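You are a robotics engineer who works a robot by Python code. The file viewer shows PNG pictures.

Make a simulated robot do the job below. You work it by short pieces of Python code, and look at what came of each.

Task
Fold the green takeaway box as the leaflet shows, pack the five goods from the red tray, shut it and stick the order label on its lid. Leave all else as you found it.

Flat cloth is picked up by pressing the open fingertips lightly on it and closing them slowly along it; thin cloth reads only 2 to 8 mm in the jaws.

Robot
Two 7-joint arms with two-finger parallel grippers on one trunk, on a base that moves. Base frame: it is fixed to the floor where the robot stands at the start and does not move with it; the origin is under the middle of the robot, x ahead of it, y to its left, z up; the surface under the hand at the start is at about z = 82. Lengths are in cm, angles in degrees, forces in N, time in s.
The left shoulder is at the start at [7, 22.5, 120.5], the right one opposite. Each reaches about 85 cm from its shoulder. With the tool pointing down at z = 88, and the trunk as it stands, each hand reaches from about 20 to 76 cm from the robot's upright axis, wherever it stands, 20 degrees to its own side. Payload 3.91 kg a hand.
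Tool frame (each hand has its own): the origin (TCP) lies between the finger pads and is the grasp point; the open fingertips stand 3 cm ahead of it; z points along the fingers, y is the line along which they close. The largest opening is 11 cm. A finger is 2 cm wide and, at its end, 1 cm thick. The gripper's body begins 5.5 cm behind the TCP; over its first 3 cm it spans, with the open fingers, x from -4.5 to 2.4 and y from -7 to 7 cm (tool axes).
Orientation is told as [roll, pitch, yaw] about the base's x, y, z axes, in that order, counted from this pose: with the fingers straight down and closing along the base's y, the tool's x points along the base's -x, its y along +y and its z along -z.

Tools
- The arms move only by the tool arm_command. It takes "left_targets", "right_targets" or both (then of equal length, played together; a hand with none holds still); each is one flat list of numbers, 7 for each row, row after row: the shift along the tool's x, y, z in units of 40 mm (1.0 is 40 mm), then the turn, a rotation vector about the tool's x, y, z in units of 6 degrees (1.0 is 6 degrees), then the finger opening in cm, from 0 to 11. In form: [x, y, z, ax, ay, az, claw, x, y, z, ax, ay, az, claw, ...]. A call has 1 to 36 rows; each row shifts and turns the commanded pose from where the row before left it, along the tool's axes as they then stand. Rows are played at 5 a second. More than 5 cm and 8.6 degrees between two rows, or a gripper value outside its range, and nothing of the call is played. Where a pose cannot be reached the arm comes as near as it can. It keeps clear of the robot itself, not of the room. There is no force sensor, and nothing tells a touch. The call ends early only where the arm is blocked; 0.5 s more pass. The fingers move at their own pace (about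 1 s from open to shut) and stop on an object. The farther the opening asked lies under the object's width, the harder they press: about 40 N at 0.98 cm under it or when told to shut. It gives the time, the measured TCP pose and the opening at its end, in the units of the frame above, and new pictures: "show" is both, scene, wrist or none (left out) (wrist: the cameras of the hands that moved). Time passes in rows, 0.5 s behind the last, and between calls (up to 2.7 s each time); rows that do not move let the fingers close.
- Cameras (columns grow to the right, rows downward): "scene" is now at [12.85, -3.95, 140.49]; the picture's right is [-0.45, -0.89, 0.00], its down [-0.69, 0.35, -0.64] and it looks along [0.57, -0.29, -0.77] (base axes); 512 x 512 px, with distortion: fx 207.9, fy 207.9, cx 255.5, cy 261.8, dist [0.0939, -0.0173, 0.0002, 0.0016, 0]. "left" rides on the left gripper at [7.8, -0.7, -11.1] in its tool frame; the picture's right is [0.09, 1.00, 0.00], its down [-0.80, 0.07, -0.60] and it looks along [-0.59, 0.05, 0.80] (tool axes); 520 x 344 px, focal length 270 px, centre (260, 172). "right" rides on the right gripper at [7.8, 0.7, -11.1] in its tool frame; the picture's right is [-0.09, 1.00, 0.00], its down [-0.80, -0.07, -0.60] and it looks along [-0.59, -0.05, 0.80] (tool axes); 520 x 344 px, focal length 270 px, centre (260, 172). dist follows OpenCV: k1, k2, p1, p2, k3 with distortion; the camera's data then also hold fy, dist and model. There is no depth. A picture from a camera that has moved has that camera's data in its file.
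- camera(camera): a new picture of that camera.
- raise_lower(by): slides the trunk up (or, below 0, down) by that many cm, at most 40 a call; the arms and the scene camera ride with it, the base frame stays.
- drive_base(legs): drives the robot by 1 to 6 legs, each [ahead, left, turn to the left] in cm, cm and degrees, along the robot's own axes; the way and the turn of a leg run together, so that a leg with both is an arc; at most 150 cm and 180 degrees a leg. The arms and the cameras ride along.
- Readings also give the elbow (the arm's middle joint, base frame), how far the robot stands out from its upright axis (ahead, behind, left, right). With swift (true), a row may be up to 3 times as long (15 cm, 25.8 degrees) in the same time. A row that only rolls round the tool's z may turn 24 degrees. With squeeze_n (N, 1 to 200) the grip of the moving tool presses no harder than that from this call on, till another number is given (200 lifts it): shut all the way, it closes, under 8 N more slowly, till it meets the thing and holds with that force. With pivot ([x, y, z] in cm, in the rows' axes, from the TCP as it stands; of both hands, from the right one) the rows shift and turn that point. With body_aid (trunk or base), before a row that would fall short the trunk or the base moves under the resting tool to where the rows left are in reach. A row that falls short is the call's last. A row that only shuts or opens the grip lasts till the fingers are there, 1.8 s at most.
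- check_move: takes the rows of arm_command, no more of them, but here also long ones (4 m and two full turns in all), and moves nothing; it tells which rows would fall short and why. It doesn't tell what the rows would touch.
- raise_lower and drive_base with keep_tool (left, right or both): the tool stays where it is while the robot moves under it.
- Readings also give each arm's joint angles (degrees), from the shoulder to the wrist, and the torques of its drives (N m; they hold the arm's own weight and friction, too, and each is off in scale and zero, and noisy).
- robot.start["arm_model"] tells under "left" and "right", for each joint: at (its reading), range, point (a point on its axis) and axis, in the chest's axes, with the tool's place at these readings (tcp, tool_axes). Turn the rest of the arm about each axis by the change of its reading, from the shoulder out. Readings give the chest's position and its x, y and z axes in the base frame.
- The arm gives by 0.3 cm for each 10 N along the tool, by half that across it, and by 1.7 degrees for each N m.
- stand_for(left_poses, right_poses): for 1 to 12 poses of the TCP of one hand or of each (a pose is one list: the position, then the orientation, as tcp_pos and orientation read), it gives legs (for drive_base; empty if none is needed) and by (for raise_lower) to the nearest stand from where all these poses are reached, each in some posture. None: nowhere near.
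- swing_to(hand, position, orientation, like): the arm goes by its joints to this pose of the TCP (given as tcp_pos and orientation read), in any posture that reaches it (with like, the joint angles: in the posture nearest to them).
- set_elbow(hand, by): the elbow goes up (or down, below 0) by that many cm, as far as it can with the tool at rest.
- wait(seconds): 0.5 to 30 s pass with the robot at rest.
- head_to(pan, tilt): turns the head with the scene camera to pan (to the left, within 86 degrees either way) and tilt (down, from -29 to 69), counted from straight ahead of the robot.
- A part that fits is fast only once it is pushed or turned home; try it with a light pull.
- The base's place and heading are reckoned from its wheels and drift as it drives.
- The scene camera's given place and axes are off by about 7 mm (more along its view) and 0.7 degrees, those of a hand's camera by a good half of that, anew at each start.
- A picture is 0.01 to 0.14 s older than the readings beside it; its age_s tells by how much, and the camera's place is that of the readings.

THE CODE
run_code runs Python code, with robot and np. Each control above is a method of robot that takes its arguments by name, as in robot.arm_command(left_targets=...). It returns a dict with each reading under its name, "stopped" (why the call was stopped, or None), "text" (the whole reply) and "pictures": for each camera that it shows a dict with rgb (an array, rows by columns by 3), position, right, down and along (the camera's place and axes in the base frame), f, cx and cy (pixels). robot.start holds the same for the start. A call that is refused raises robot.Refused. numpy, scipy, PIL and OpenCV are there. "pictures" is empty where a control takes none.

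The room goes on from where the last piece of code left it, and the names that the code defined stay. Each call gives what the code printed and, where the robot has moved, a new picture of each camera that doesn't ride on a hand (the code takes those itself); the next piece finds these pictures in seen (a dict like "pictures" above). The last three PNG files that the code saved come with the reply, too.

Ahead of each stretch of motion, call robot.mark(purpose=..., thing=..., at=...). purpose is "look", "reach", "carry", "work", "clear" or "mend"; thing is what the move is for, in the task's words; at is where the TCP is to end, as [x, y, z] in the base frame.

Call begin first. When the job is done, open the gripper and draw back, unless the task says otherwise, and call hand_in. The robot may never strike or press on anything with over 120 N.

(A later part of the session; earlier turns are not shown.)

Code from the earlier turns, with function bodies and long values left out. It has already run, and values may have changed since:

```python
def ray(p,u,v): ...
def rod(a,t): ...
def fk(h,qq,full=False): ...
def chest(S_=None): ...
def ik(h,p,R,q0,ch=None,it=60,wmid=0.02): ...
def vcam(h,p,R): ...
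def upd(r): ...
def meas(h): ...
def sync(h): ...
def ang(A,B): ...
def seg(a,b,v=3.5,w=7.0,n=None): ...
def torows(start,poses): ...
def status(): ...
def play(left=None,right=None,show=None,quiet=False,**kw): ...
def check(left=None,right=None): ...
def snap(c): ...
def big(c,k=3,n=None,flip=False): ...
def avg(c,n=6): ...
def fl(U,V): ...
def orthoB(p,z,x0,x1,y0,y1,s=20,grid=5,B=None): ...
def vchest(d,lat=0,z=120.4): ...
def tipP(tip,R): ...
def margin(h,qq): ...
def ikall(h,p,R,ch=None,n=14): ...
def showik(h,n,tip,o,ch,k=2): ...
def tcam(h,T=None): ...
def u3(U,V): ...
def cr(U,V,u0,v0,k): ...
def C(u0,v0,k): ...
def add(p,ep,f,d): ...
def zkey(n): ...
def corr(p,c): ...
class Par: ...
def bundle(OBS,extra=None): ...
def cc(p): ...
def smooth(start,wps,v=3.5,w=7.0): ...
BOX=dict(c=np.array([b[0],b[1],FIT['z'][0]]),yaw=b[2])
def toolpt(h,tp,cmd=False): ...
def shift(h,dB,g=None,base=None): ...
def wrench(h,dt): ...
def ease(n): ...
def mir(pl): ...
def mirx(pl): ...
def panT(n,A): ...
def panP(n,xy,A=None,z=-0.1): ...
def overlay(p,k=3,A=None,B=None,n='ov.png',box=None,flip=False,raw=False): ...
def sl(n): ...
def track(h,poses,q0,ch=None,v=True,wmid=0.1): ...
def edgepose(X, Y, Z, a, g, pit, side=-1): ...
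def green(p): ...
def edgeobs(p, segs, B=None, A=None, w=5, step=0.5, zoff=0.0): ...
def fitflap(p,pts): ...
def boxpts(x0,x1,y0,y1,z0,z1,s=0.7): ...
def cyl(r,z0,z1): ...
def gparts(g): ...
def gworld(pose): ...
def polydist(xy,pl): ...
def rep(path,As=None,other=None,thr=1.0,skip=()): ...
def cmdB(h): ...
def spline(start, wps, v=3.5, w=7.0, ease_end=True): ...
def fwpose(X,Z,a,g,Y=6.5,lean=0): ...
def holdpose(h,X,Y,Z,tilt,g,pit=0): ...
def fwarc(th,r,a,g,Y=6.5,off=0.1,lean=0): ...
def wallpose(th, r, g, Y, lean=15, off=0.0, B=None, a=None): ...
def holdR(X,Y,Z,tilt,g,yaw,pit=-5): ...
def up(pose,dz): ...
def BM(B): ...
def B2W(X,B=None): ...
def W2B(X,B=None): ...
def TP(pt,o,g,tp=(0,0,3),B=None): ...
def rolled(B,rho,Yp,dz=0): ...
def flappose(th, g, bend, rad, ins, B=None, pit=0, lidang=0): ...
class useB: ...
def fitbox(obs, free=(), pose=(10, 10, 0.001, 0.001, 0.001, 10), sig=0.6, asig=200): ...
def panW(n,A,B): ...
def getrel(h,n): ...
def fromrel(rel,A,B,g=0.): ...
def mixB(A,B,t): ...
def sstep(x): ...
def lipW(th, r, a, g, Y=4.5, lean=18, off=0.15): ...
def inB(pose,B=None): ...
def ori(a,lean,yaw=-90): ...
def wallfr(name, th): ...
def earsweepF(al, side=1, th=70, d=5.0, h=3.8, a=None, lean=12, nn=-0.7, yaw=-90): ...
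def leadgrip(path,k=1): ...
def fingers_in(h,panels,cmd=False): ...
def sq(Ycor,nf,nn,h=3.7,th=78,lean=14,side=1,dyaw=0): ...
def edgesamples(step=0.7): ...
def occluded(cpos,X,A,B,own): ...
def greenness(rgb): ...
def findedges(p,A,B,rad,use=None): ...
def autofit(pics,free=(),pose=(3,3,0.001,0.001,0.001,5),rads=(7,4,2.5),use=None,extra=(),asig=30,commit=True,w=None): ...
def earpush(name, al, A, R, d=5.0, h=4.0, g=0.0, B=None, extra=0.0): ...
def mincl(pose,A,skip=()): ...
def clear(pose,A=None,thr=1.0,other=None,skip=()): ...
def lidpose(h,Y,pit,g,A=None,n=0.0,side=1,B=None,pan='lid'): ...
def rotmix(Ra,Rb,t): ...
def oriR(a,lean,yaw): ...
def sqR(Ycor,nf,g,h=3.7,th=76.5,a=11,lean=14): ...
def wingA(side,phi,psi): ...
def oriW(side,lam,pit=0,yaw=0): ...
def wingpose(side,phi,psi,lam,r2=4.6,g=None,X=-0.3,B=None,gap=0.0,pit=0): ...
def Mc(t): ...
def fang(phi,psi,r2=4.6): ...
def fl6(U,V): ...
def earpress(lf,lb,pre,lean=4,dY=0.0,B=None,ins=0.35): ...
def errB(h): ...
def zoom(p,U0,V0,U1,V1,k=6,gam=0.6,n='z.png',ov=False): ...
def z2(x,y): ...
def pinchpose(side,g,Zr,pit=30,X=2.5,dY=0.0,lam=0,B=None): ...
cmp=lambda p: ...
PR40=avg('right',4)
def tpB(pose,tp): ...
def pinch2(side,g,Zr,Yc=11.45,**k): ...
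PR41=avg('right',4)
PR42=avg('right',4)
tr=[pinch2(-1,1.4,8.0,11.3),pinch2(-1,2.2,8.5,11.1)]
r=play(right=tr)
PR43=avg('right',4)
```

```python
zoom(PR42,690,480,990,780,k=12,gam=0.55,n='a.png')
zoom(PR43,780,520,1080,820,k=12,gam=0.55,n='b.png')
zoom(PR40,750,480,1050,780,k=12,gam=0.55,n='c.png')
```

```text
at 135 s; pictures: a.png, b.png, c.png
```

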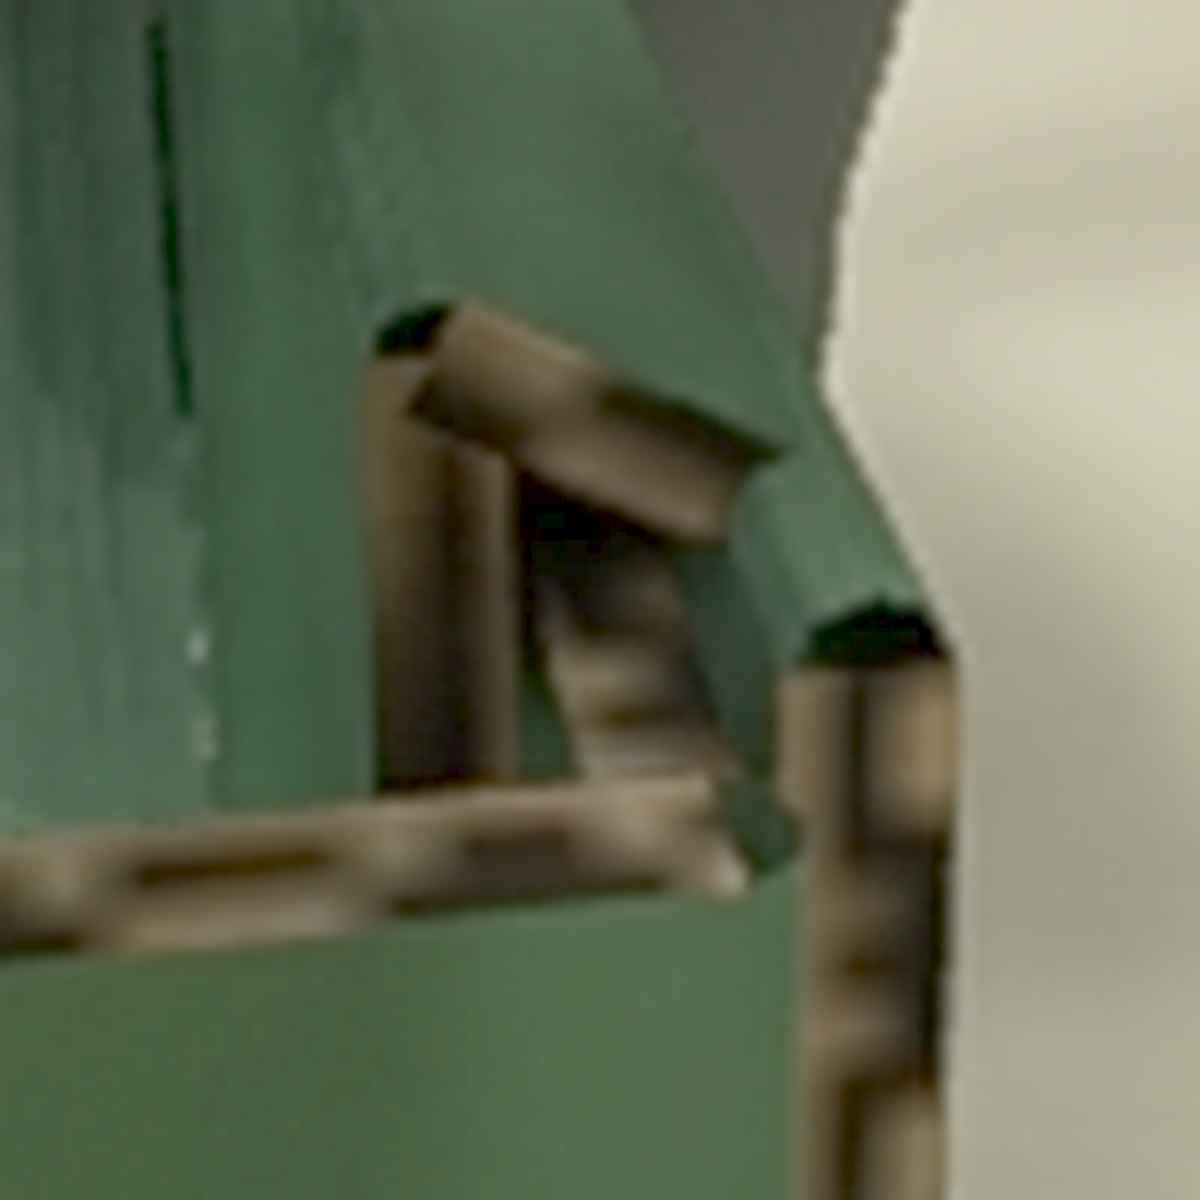

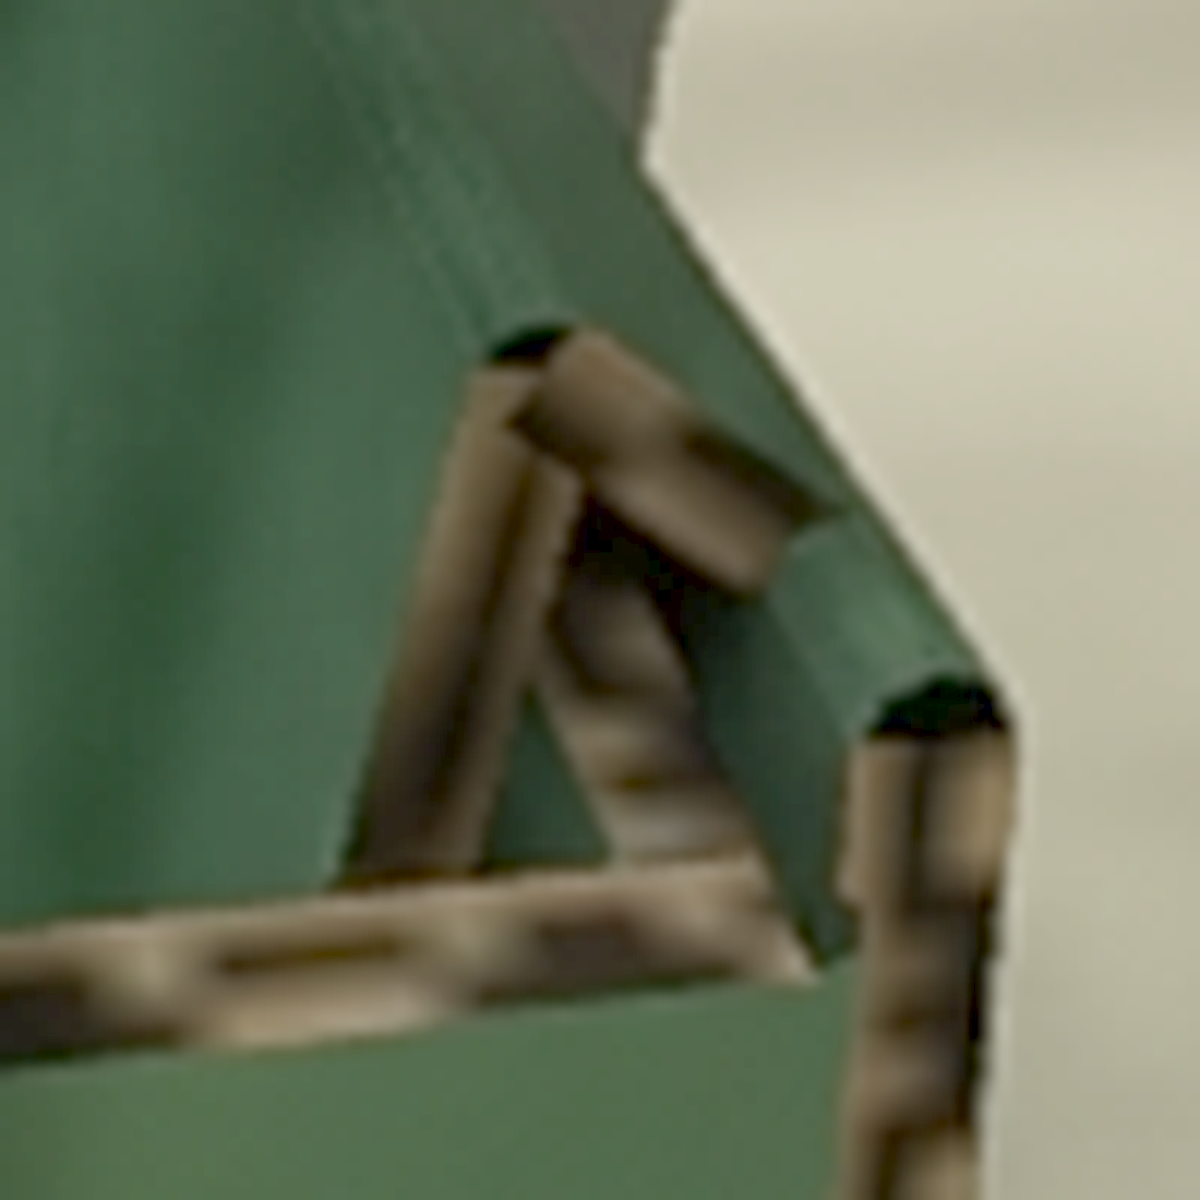

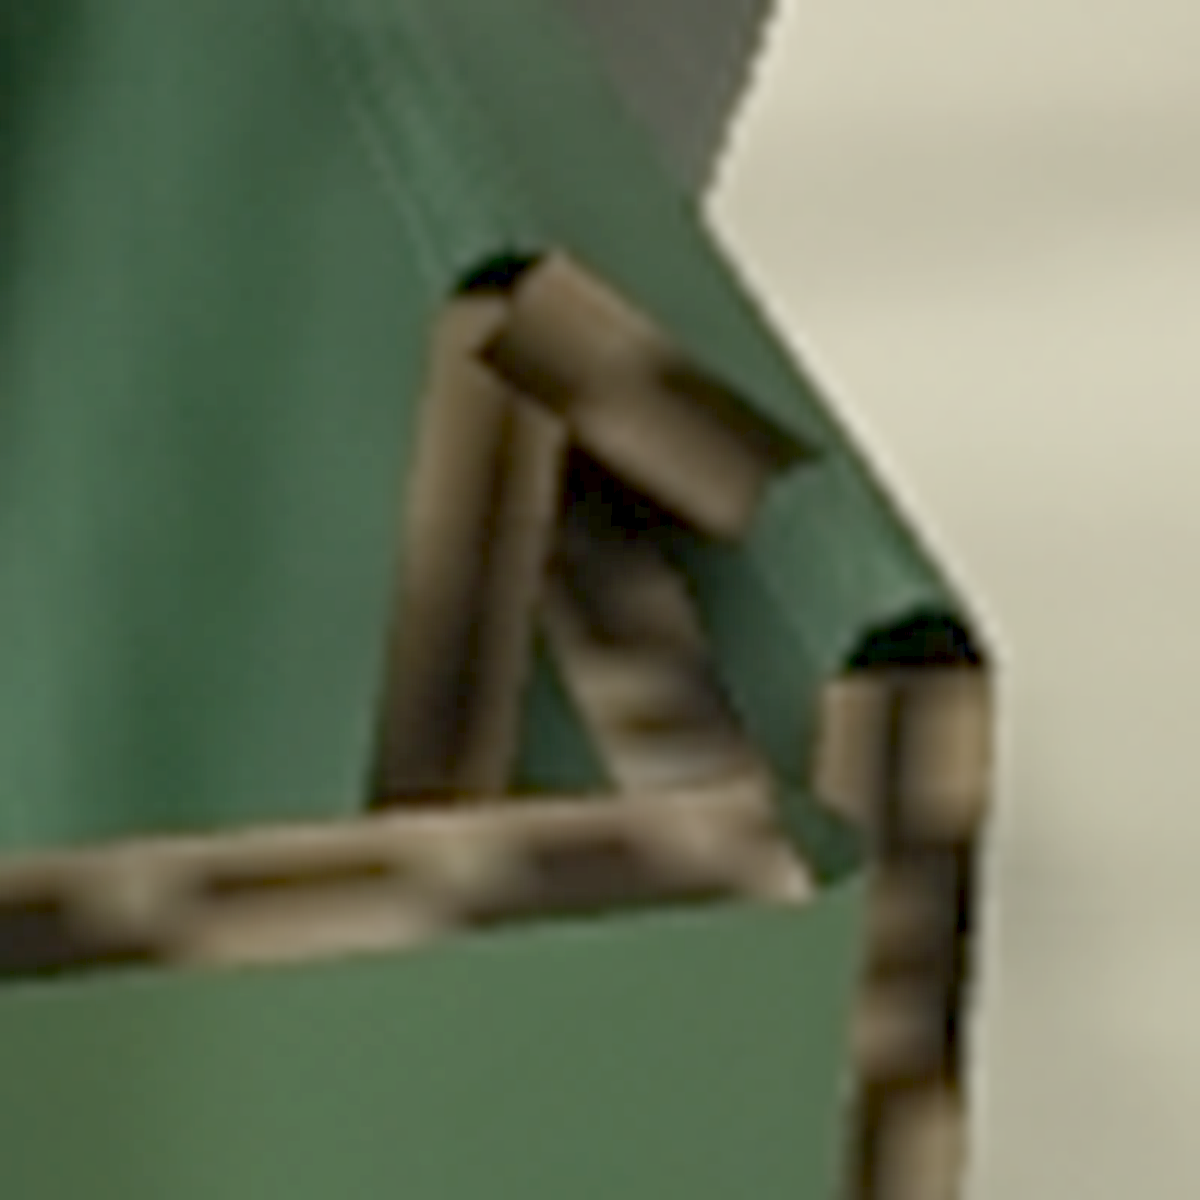

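```python
def zp(U0,V0,k): return lambda u,v: fl(U0+u*3/k,V0+v*3/k)
def onX(p,uv,X):
    c=cc(p); o=W2B(c['position']); d=BM(BOX).T@ray(c,*uv); return o+d*(X-o[0])/d[0]
for nm,p,z,pts in [('42',PR42,zp(690,480,12),dict(h2=(440,355),h1=(755,497),ot=(868,665),otl=(780,672),otr=(958,660),il=(447,785),ol=(872,1190),fwo=(745,895),fwi=(700,780),fw0o=(0,965),fw0i=(0,845))),
                   ('43',PR43,zp(780,520,12),dict(h2=(548,378),h1=(800,555),ot=(930,738),otl=(845,742),otr=(1015,733),il=(415,870),ol=(912,1190),fwo=(820,980),fwi=(750,860))),
                   ('40',PR40,zp(750,480,12),dict(h2=(515,303),h1=(780,497),ot=(905,672),otl=(820,680),otr=(992,665),il=(440,805),ol=(905,1190),fwo=(812,900),fwi=(755,785)))]:
    print(nm,'cam',W2B(cc(p)['position']).round(2))
    for dX in (0.2,):
        for k,uv in pts.items():
            X={'h2':-7.35,'h1':-7.35,'il':-7.3}.get(k,-7.74)+dX
            print('  ',k,onX(p,z(*uv),X).round(2))
```

```text
42 cam [-11.   -11.08  10.18]
   h2 [ -7.15 -11.4    8.17]
   h1 [ -7.15 -11.82   7.91]
   ot [ -7.54 -11.9    7.88]
   otl [ -7.54 -11.78   7.88]
   otr [ -7.54 -12.01   7.88]
   il [ -7.1  -11.39   7.44]
   ol [ -7.54 -11.92   7.03]
   fwo [ -7.54 -11.74   7.54]
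   fwi [ -7.54 -11.68   7.73]
   fw0o [ -7.54 -10.76   7.53]
   fw0i [ -7.54 -10.78   7.71]
43 cam [-11.   -10.58  10.62]
   h2 [ -7.15 -11.57   8.32]
   h1 [ -7.15 -11.94   7.99]
   ot [ -7.54 -12.     7.96]
   otl [ -7.54 -11.88   7.96]
   otr [ -7.54 -12.11   7.95]
   il [ -7.1  -11.4    7.46]
   ol [ -7.54 -12.03   7.18]
   fwo [ -7.54 -11.87   7.57]
   fwi [ -7.54 -11.76   7.78]
40 cam [-10.97 -10.72  10.21]
   h2 [ -7.15 -11.49   8.26]
   h1 [ -7.15 -11.86   7.93]
   ot [ -7.54 -11.92   7.89]
   otl [ -7.54 -11.81   7.89]
   otr [ -7.54 -12.03   7.89]
   il [ -7.1  -11.4    7.43]
   ol [ -7.54 -11.97   7.04]
   fwo [ -7.54 -11.81   7.55]
   fwi [ -7.54 -11.73   7.74]
at 135 s; pictures: none, as the robot has not moved
```

```python
tr=[pinch2(-1,1.0,8.2,11.3),pinch2(-1,0.0,8.0,11.45),pinch2(-1,0.0,7.85,11.47),pinch2(-1,0.0,7.7,11.47)]
robot.mark(purpose='work',thing='right inner wall of the green box',at=list(map(float,tr[-1][0])))
r=play(right=tr); print(errB('right'),errB('left'), tpB(meas('right'),(2.25,0,-5.5)).round(2))
PR44=avg('right',4); overlay(PR44,k=3,flip=True,n='b.png',raw=True); zoom(PR44,690,480,990,780,k=12,gam=0.55,n='a.png')
print(W2B(cc(PR44)['position']).round(2))
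```

```text
left [ 46.98 -17.32  92.28] [   0.6   -4.  -115.9] gap 4.44 err [ 0.17 -0.21  0.35] 0.6 q [104.4, 34.8, -112.2, 105.1, -69.3, 8.5, 70.0]
right [ 37.45 -38.4   86.71] [ -0.  -30.1 -25.1] gap 0.85 err [-0.15  0.05  0.4 ] 0.8 q [91.8, 35.4, -113.2, 116.1, -61.7, -37.5, 164.8]
[-0.15 -0.02  0.4 ] [ 0.24 -0.11  0.35] [ -3.88 -11.56   8.09]
[-11.11 -11.08  10.25]
at 136 s; pictures: scene, b.png, a.png
```

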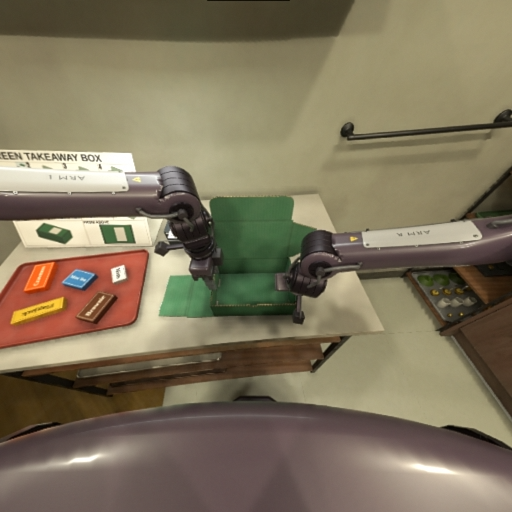

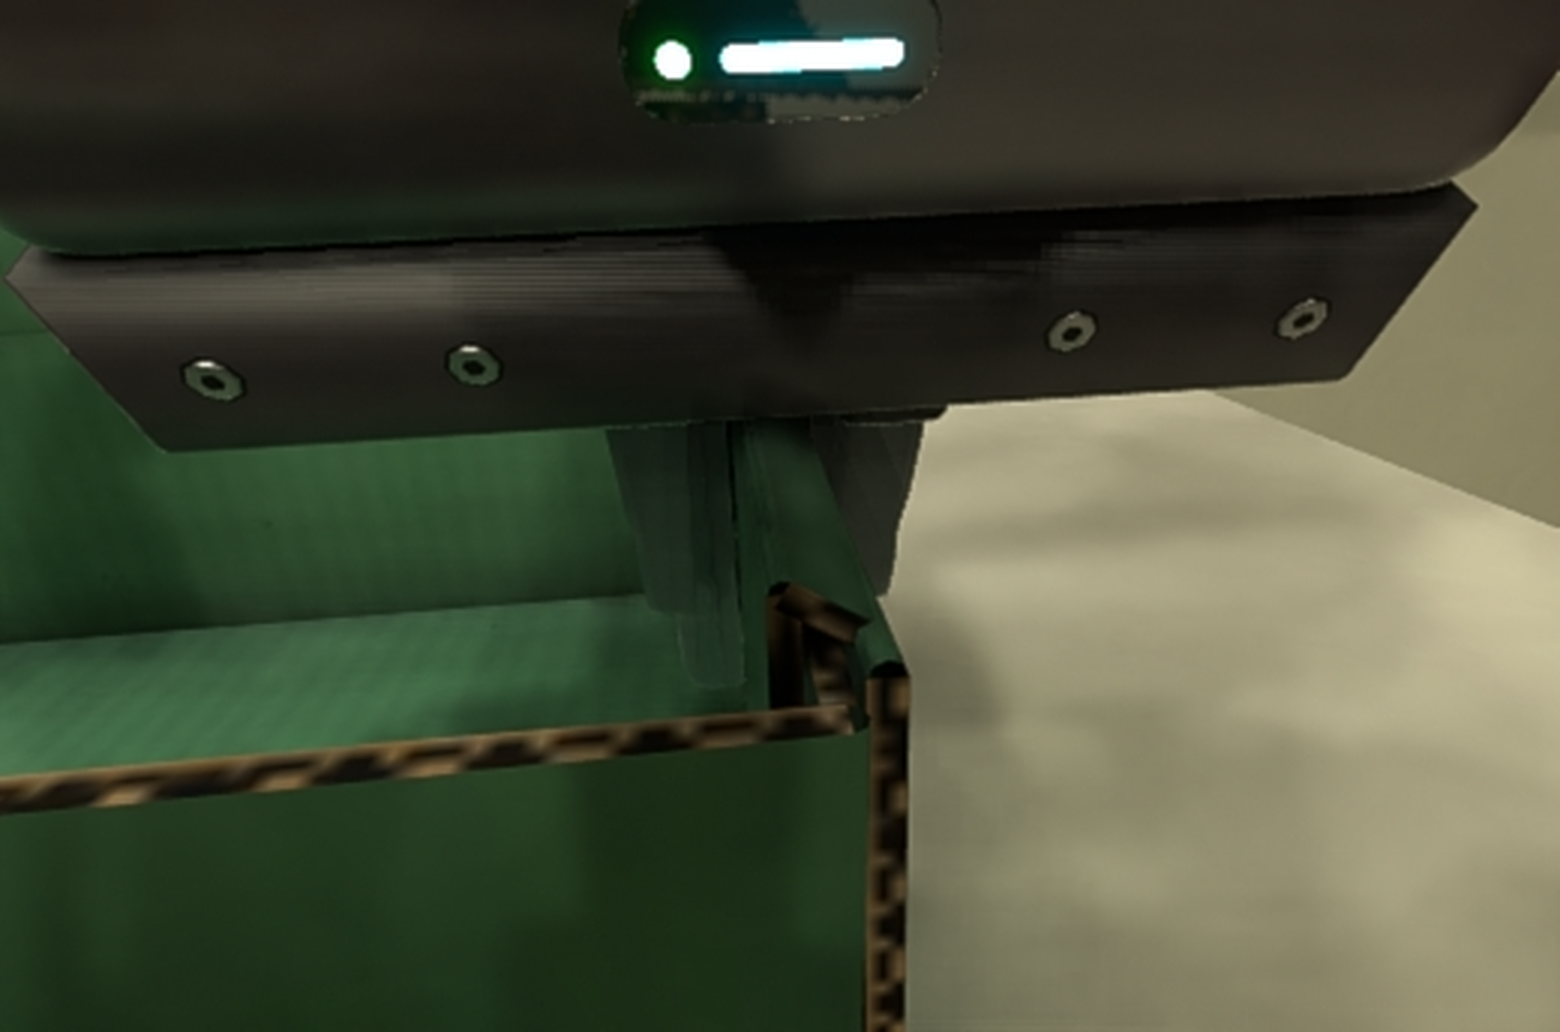

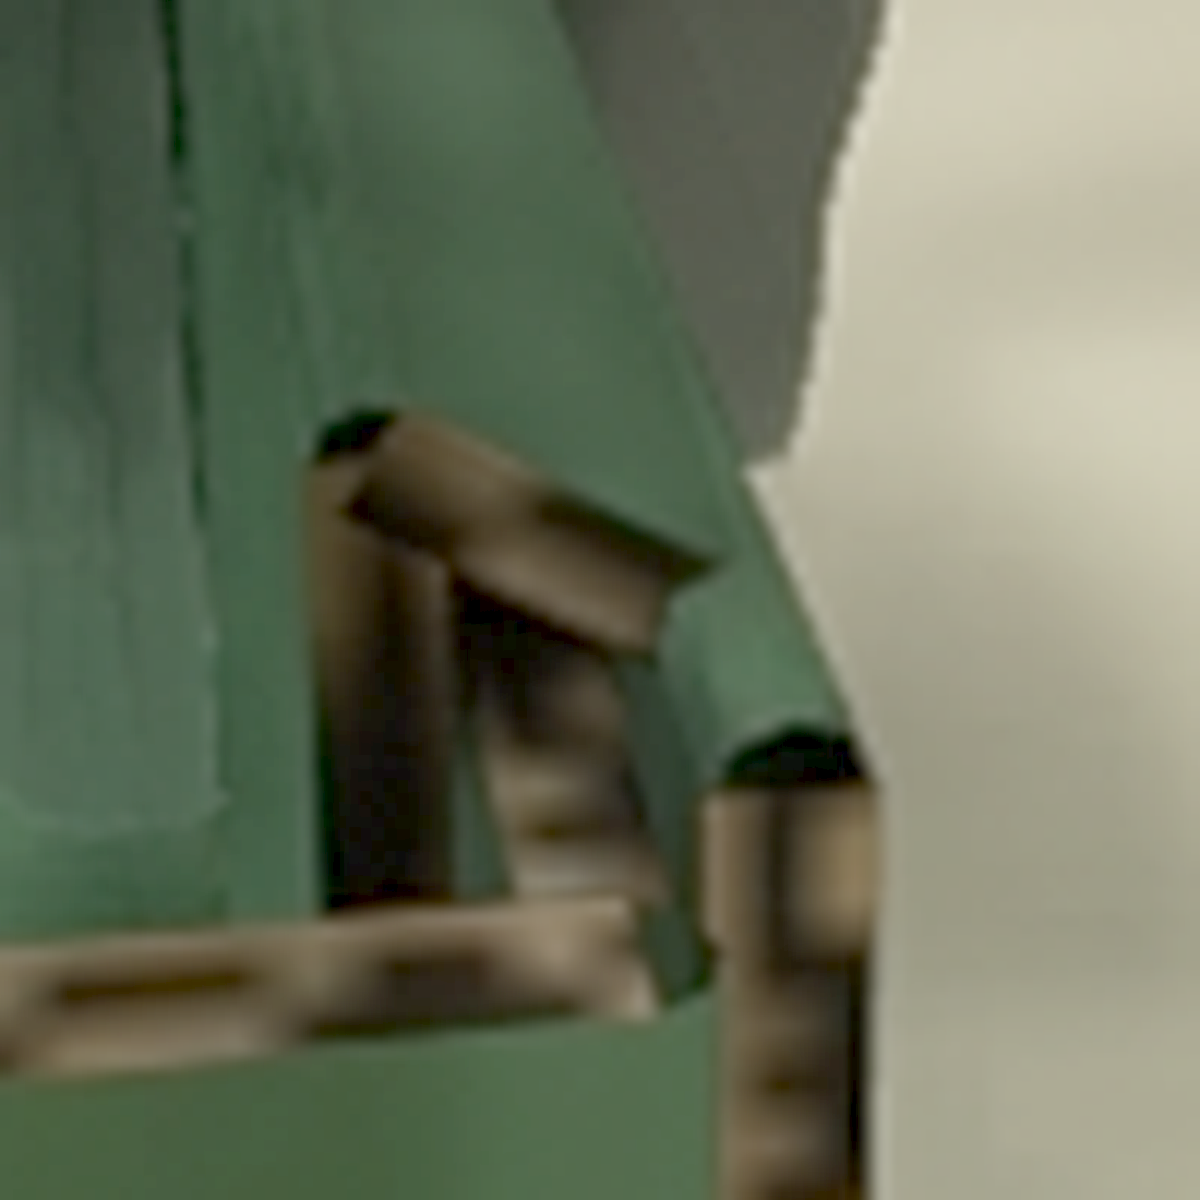

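```python
tr=[pinch2(-1,0.0,7.2,11.5),pinch2(-1,0.0,6.8,11.5),pinch2(-1,0.0,6.5,11.5),pinch2(-1,0.0,6.5,11.5)]
robot.mark(purpose='work',thing='right inner wall of the green box',at=list(map(float,tr[-1][0])))
r=play(right=tr); print(errB('right'),errB('left'), tpB(meas('right'),(2.25,0,-5.5)).round(2))
PR45=avg('right',4); overlay(PR45,k=3,flip=True,n='b.png',raw=True); zoom(PR45,690,480,990,780,k=12,gam=0.55,n='a.png')
print(W2B(cc(PR45)['position']).round(2))
```

```text
left [ 46.96 -17.31  92.28] [   0.9   -4.2 -115.9] gap 4.44 err [ 0.15 -0.2   0.35] 1.0 q [104.2, 34.7, -112.4, 104.6, -69.1, 8.5, 69.6]
right [ 37.45 -38.4   86.69] [  0.2 -30.1 -25.1] gap 0.85 err [-0.14  0.07  1.58] 0.9 q [91.4, 35.5, -113.0, 115.5, -61.2, -37.4, 163.9]
[-0.15  0.01  1.58] [ 0.22 -0.11  0.35] [ -3.88 -11.58   8.07]
[-11.12 -11.09  10.22]
at 137 s; pictures: scene, b.png, a.png
```

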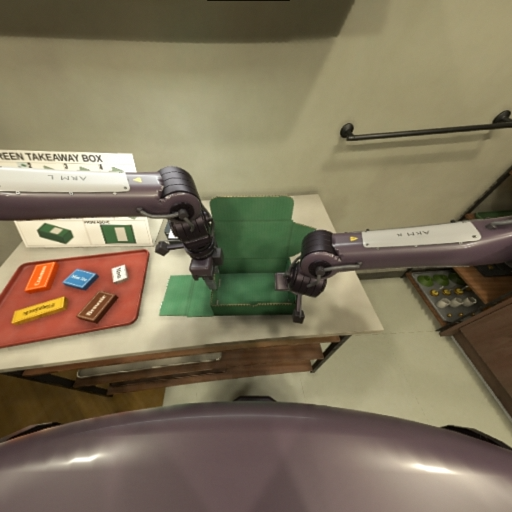

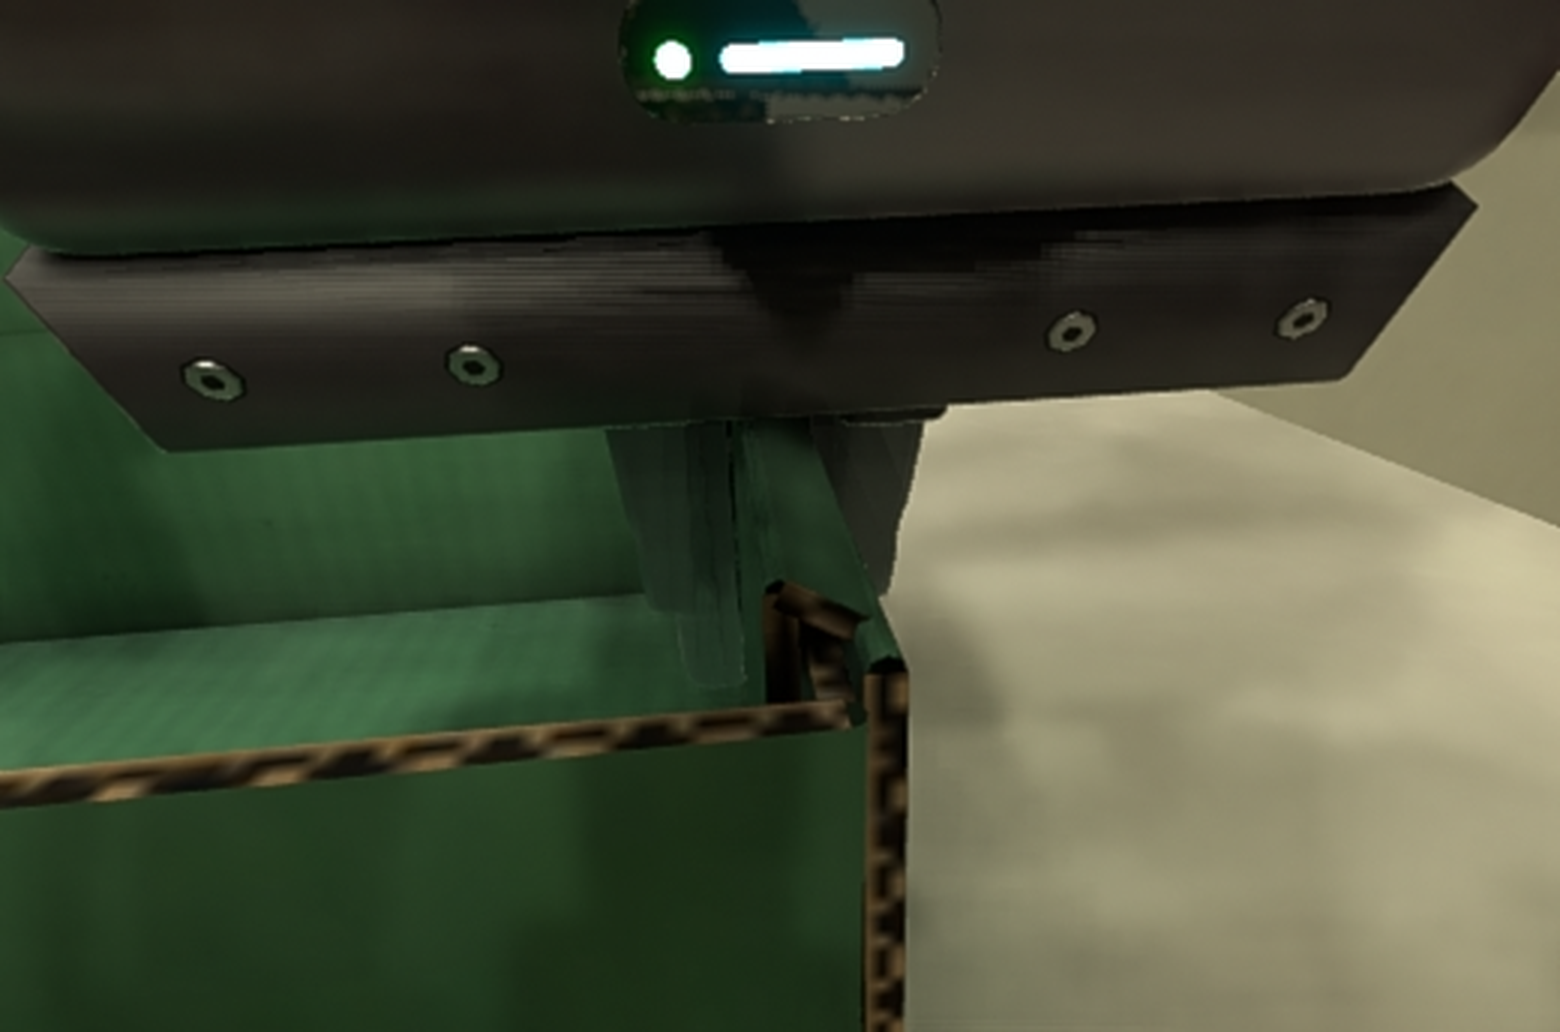

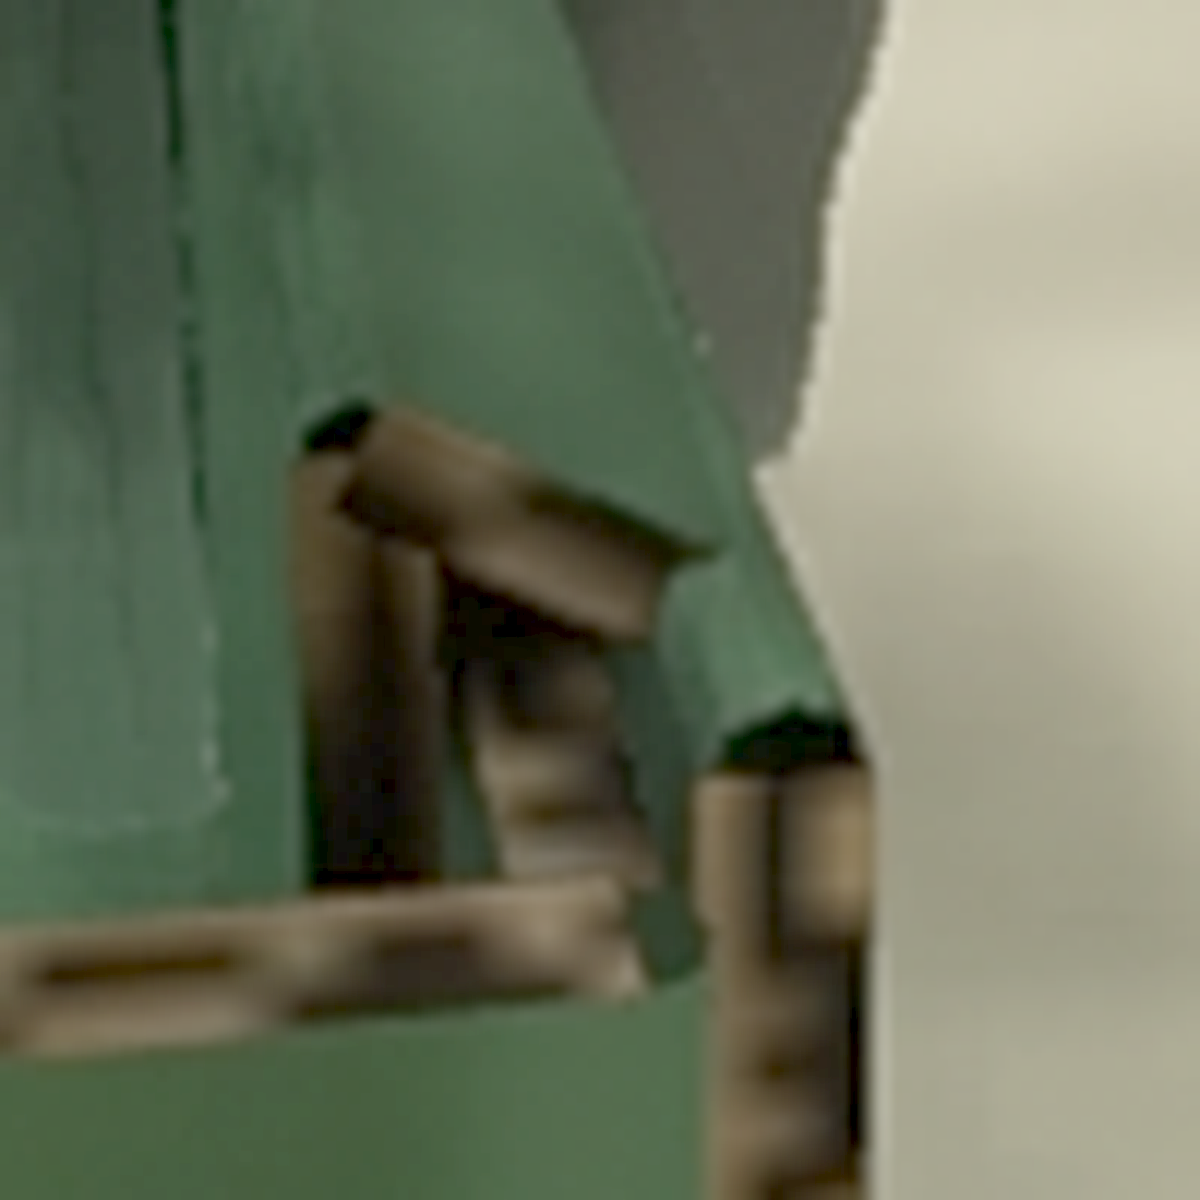

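```python
tr=[pinch2(-1,0.5,6.8,11.52),pinch2(-1,0.5,6.8,11.52),pinch2(-1,0.5,6.8,11.52)]
robot.mark(purpose='work',thing='right inner wall of the green box',at=list(map(float,tr[-1][0])))
r=play(right=tr); print(errB('right'),errB('left'), tpB(meas('right'),(2.25,0,-5.5)).round(2))
PR46=avg('right',4); overlay(PR46,k=3,flip=True,n='b.png',raw=True); zoom(PR46,690,480,990,780,k=12,gam=0.55,n='a.png')
print(W2B(cc(PR46)['position']).round(2))
```

```text
left [ 46.97 -17.31  92.27] [   0.7   -4.2 -116. ] gap 4.41 err [ 0.16 -0.2   0.34] 0.8 q [104.3, 34.7, -112.3, 104.6, -69.2, 8.6, 69.7]
right [ 37.44 -38.36  86.7 ] [  0.1 -30.1 -25.4] gap 0.91 err [-0.14  0.13  1.29] 0.6 q [91.2, 35.4, -113.1, 115.5, -61.2, -37.8, 164.2]
[-0.18  0.06  1.29] [ 0.23 -0.11  0.34] [ -3.91 -11.51   8.08]
[-11.14 -10.99  10.07]
at 137 s; pictures: scene, b.png, a.png
```

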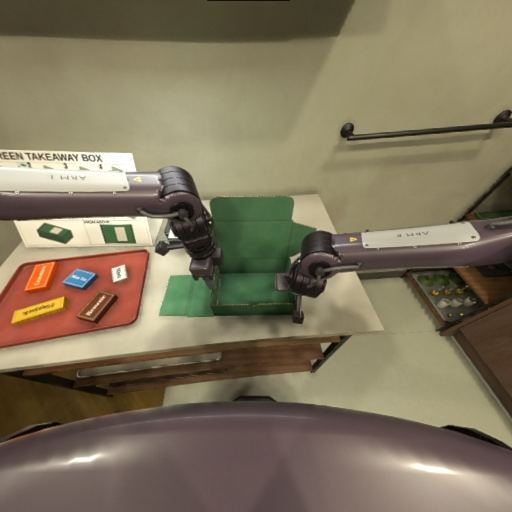

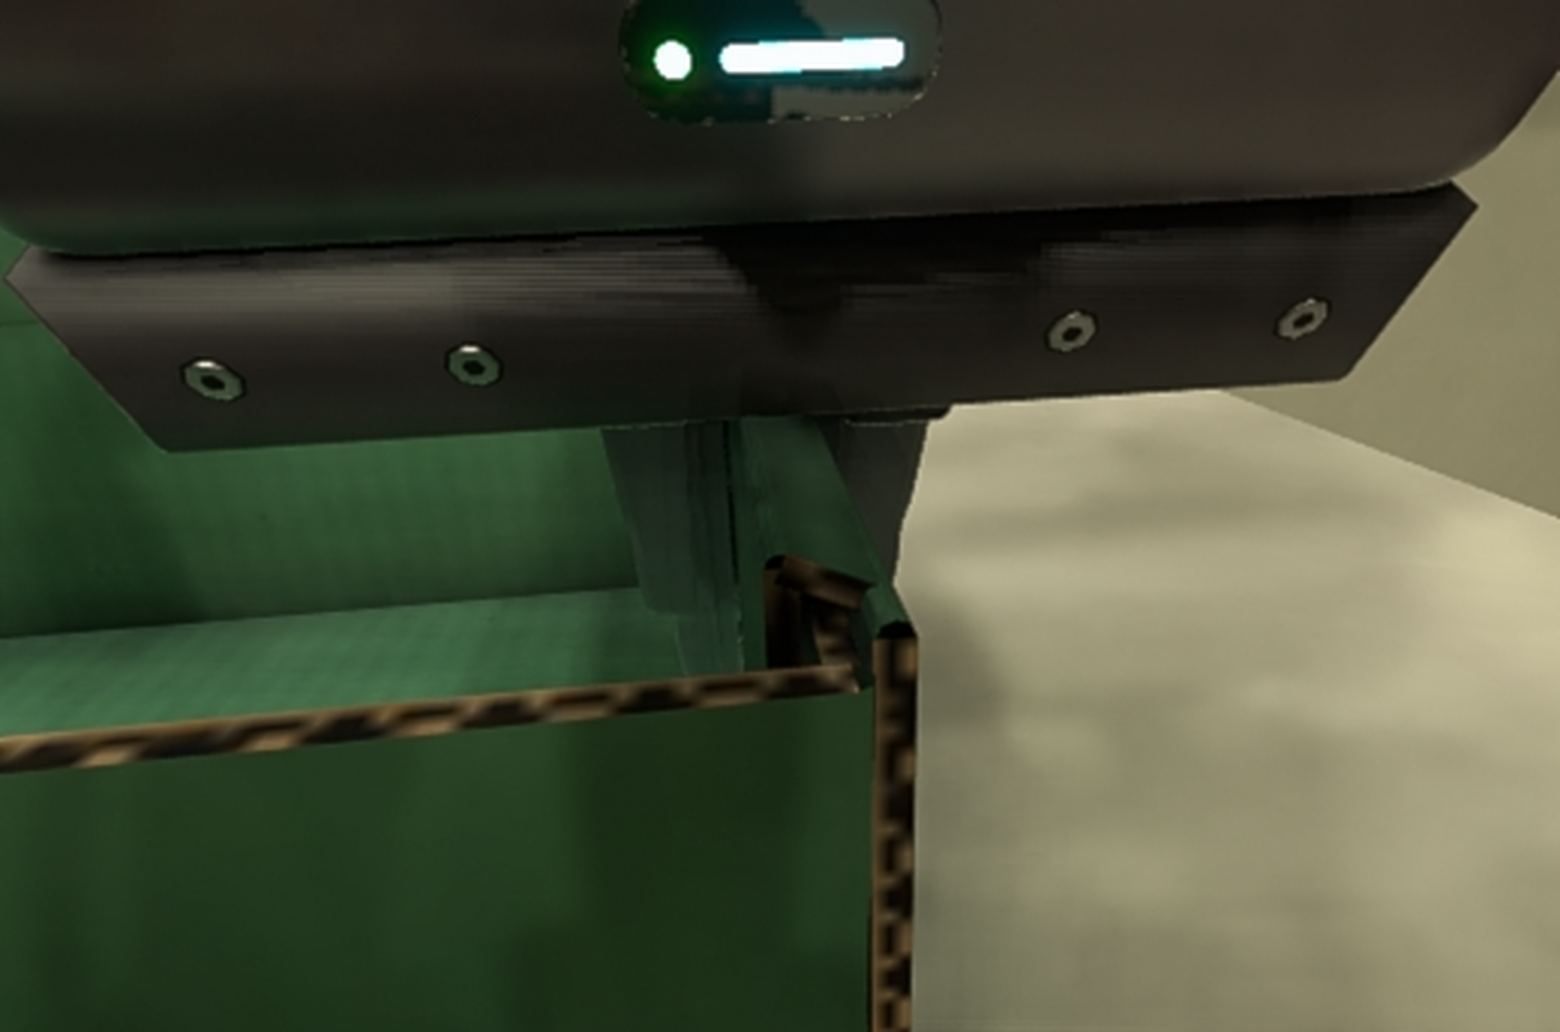

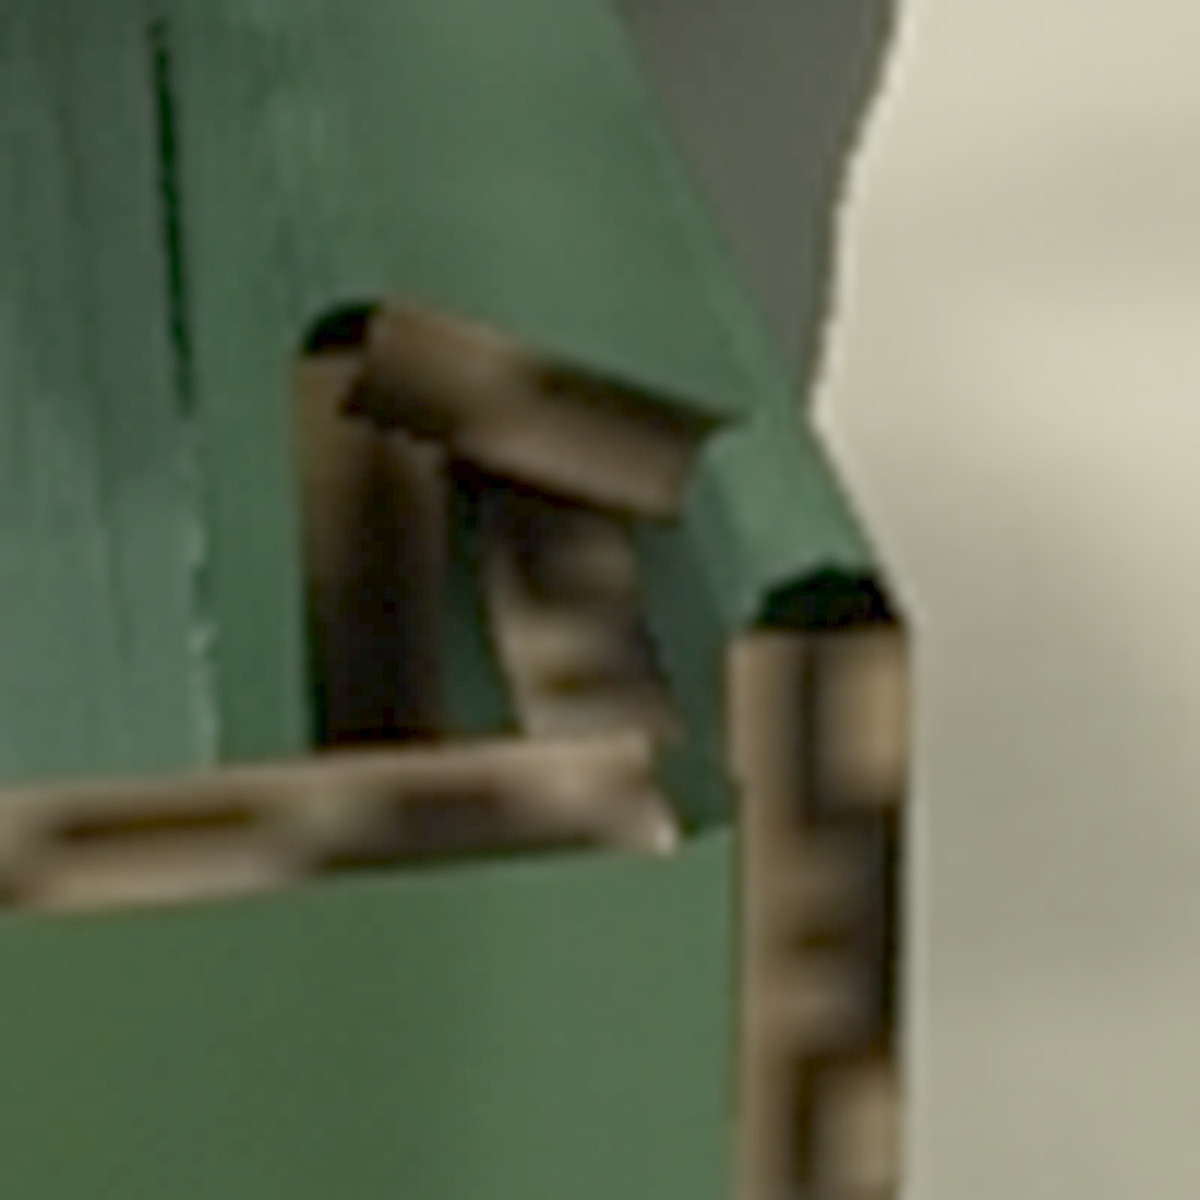

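```python
r=upd(robot.wait(seconds=0.5)); status(); print(errB('right'), tpB(meas('right'),(2.25,0,-5.5)).round(2))
PR47=avg('right',4); zoom(PR47,690,480,990,780,k=12,gam=0.55,n='a.png')
print(W2B(cc(PR47)['position']).round(2))
```

```text
left [ 46.97 -17.31  92.27] [   0.7   -4.2 -116. ] gap 4.41 err [ 0.16 -0.2   0.34] 0.8 q [104.3, 34.7, -112.3, 104.7, -69.2, 8.6, 69.7]
right [ 37.44 -38.35  86.66] [  0.1 -30.  -25.4] gap 0.9 err [-0.14  0.14  1.25] 0.6 q [91.1, 35.3, -113.1, 115.4, -61.2, -37.8, 164.4]
[-0.18  0.07  1.25] [ -3.91 -11.5    8.05]
[-11.14 -10.96  10.04]
at 138 s; pictures: scene, a.png
```

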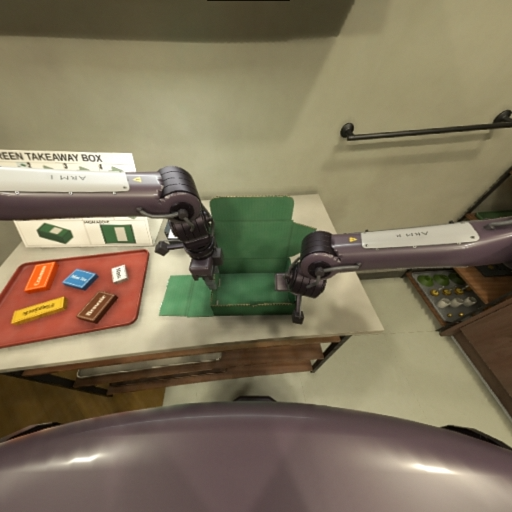

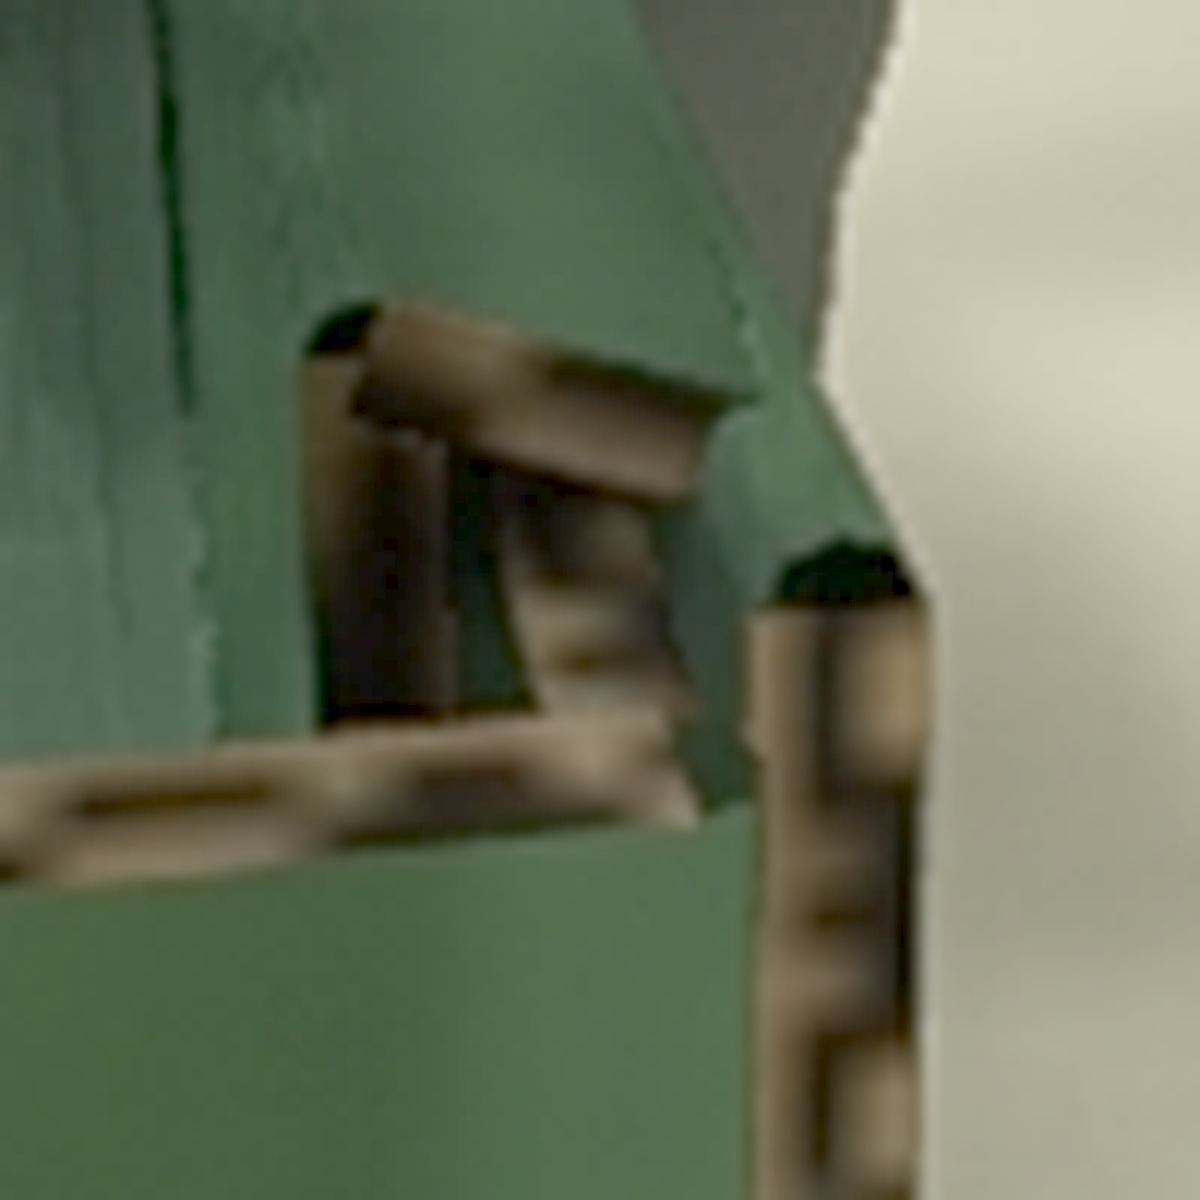

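```python
tr=[pinch2(-1,0.85,6.7,11.52),pinch2(-1,0.85,6.6,11.52),pinch2(-1,0.85,6.6,11.52),pinch2(-1,0.85,6.6,11.52)]
robot.mark(purpose='work',thing='right inner wall of the green box',at=list(map(float,tr[-1][0])))
r=play(right=tr); print(errB('right'),errB('left'), tpB(meas('right'),(2.25,0,-5.5)).round(2))
PR48=avg('right',4); overlay(PR48,k=3,flip=True,n='b.png',raw=True); zoom(PR48,690,480,990,780,k=12,gam=0.55,n='a.png')
print(W2B(cc(PR48)['position']).round(2))
```

```text
left [ 46.97 -17.3   92.27] [   0.6   -4.2 -116. ] gap 4.41 err [ 0.16 -0.19  0.34] 0.7 q [104.3, 34.7, -112.3, 104.7, -69.3, 8.7, 69.7]
right [ 37.46 -38.47  86.2 ] [  0.2 -29.2 -25.8] gap 0.98 err [-0.12  0.02  0.99] 0.8 q [90.8, 35.3, -113.0, 115.0, -61.3, -37.1, 164.4]
[-0.11 -0.03  0.99] [ 0.22 -0.1   0.34] [ -3.79 -11.58   7.65]
[-10.93 -10.93   9.78]
at 139 s; pictures: scene, b.png, a.png
```

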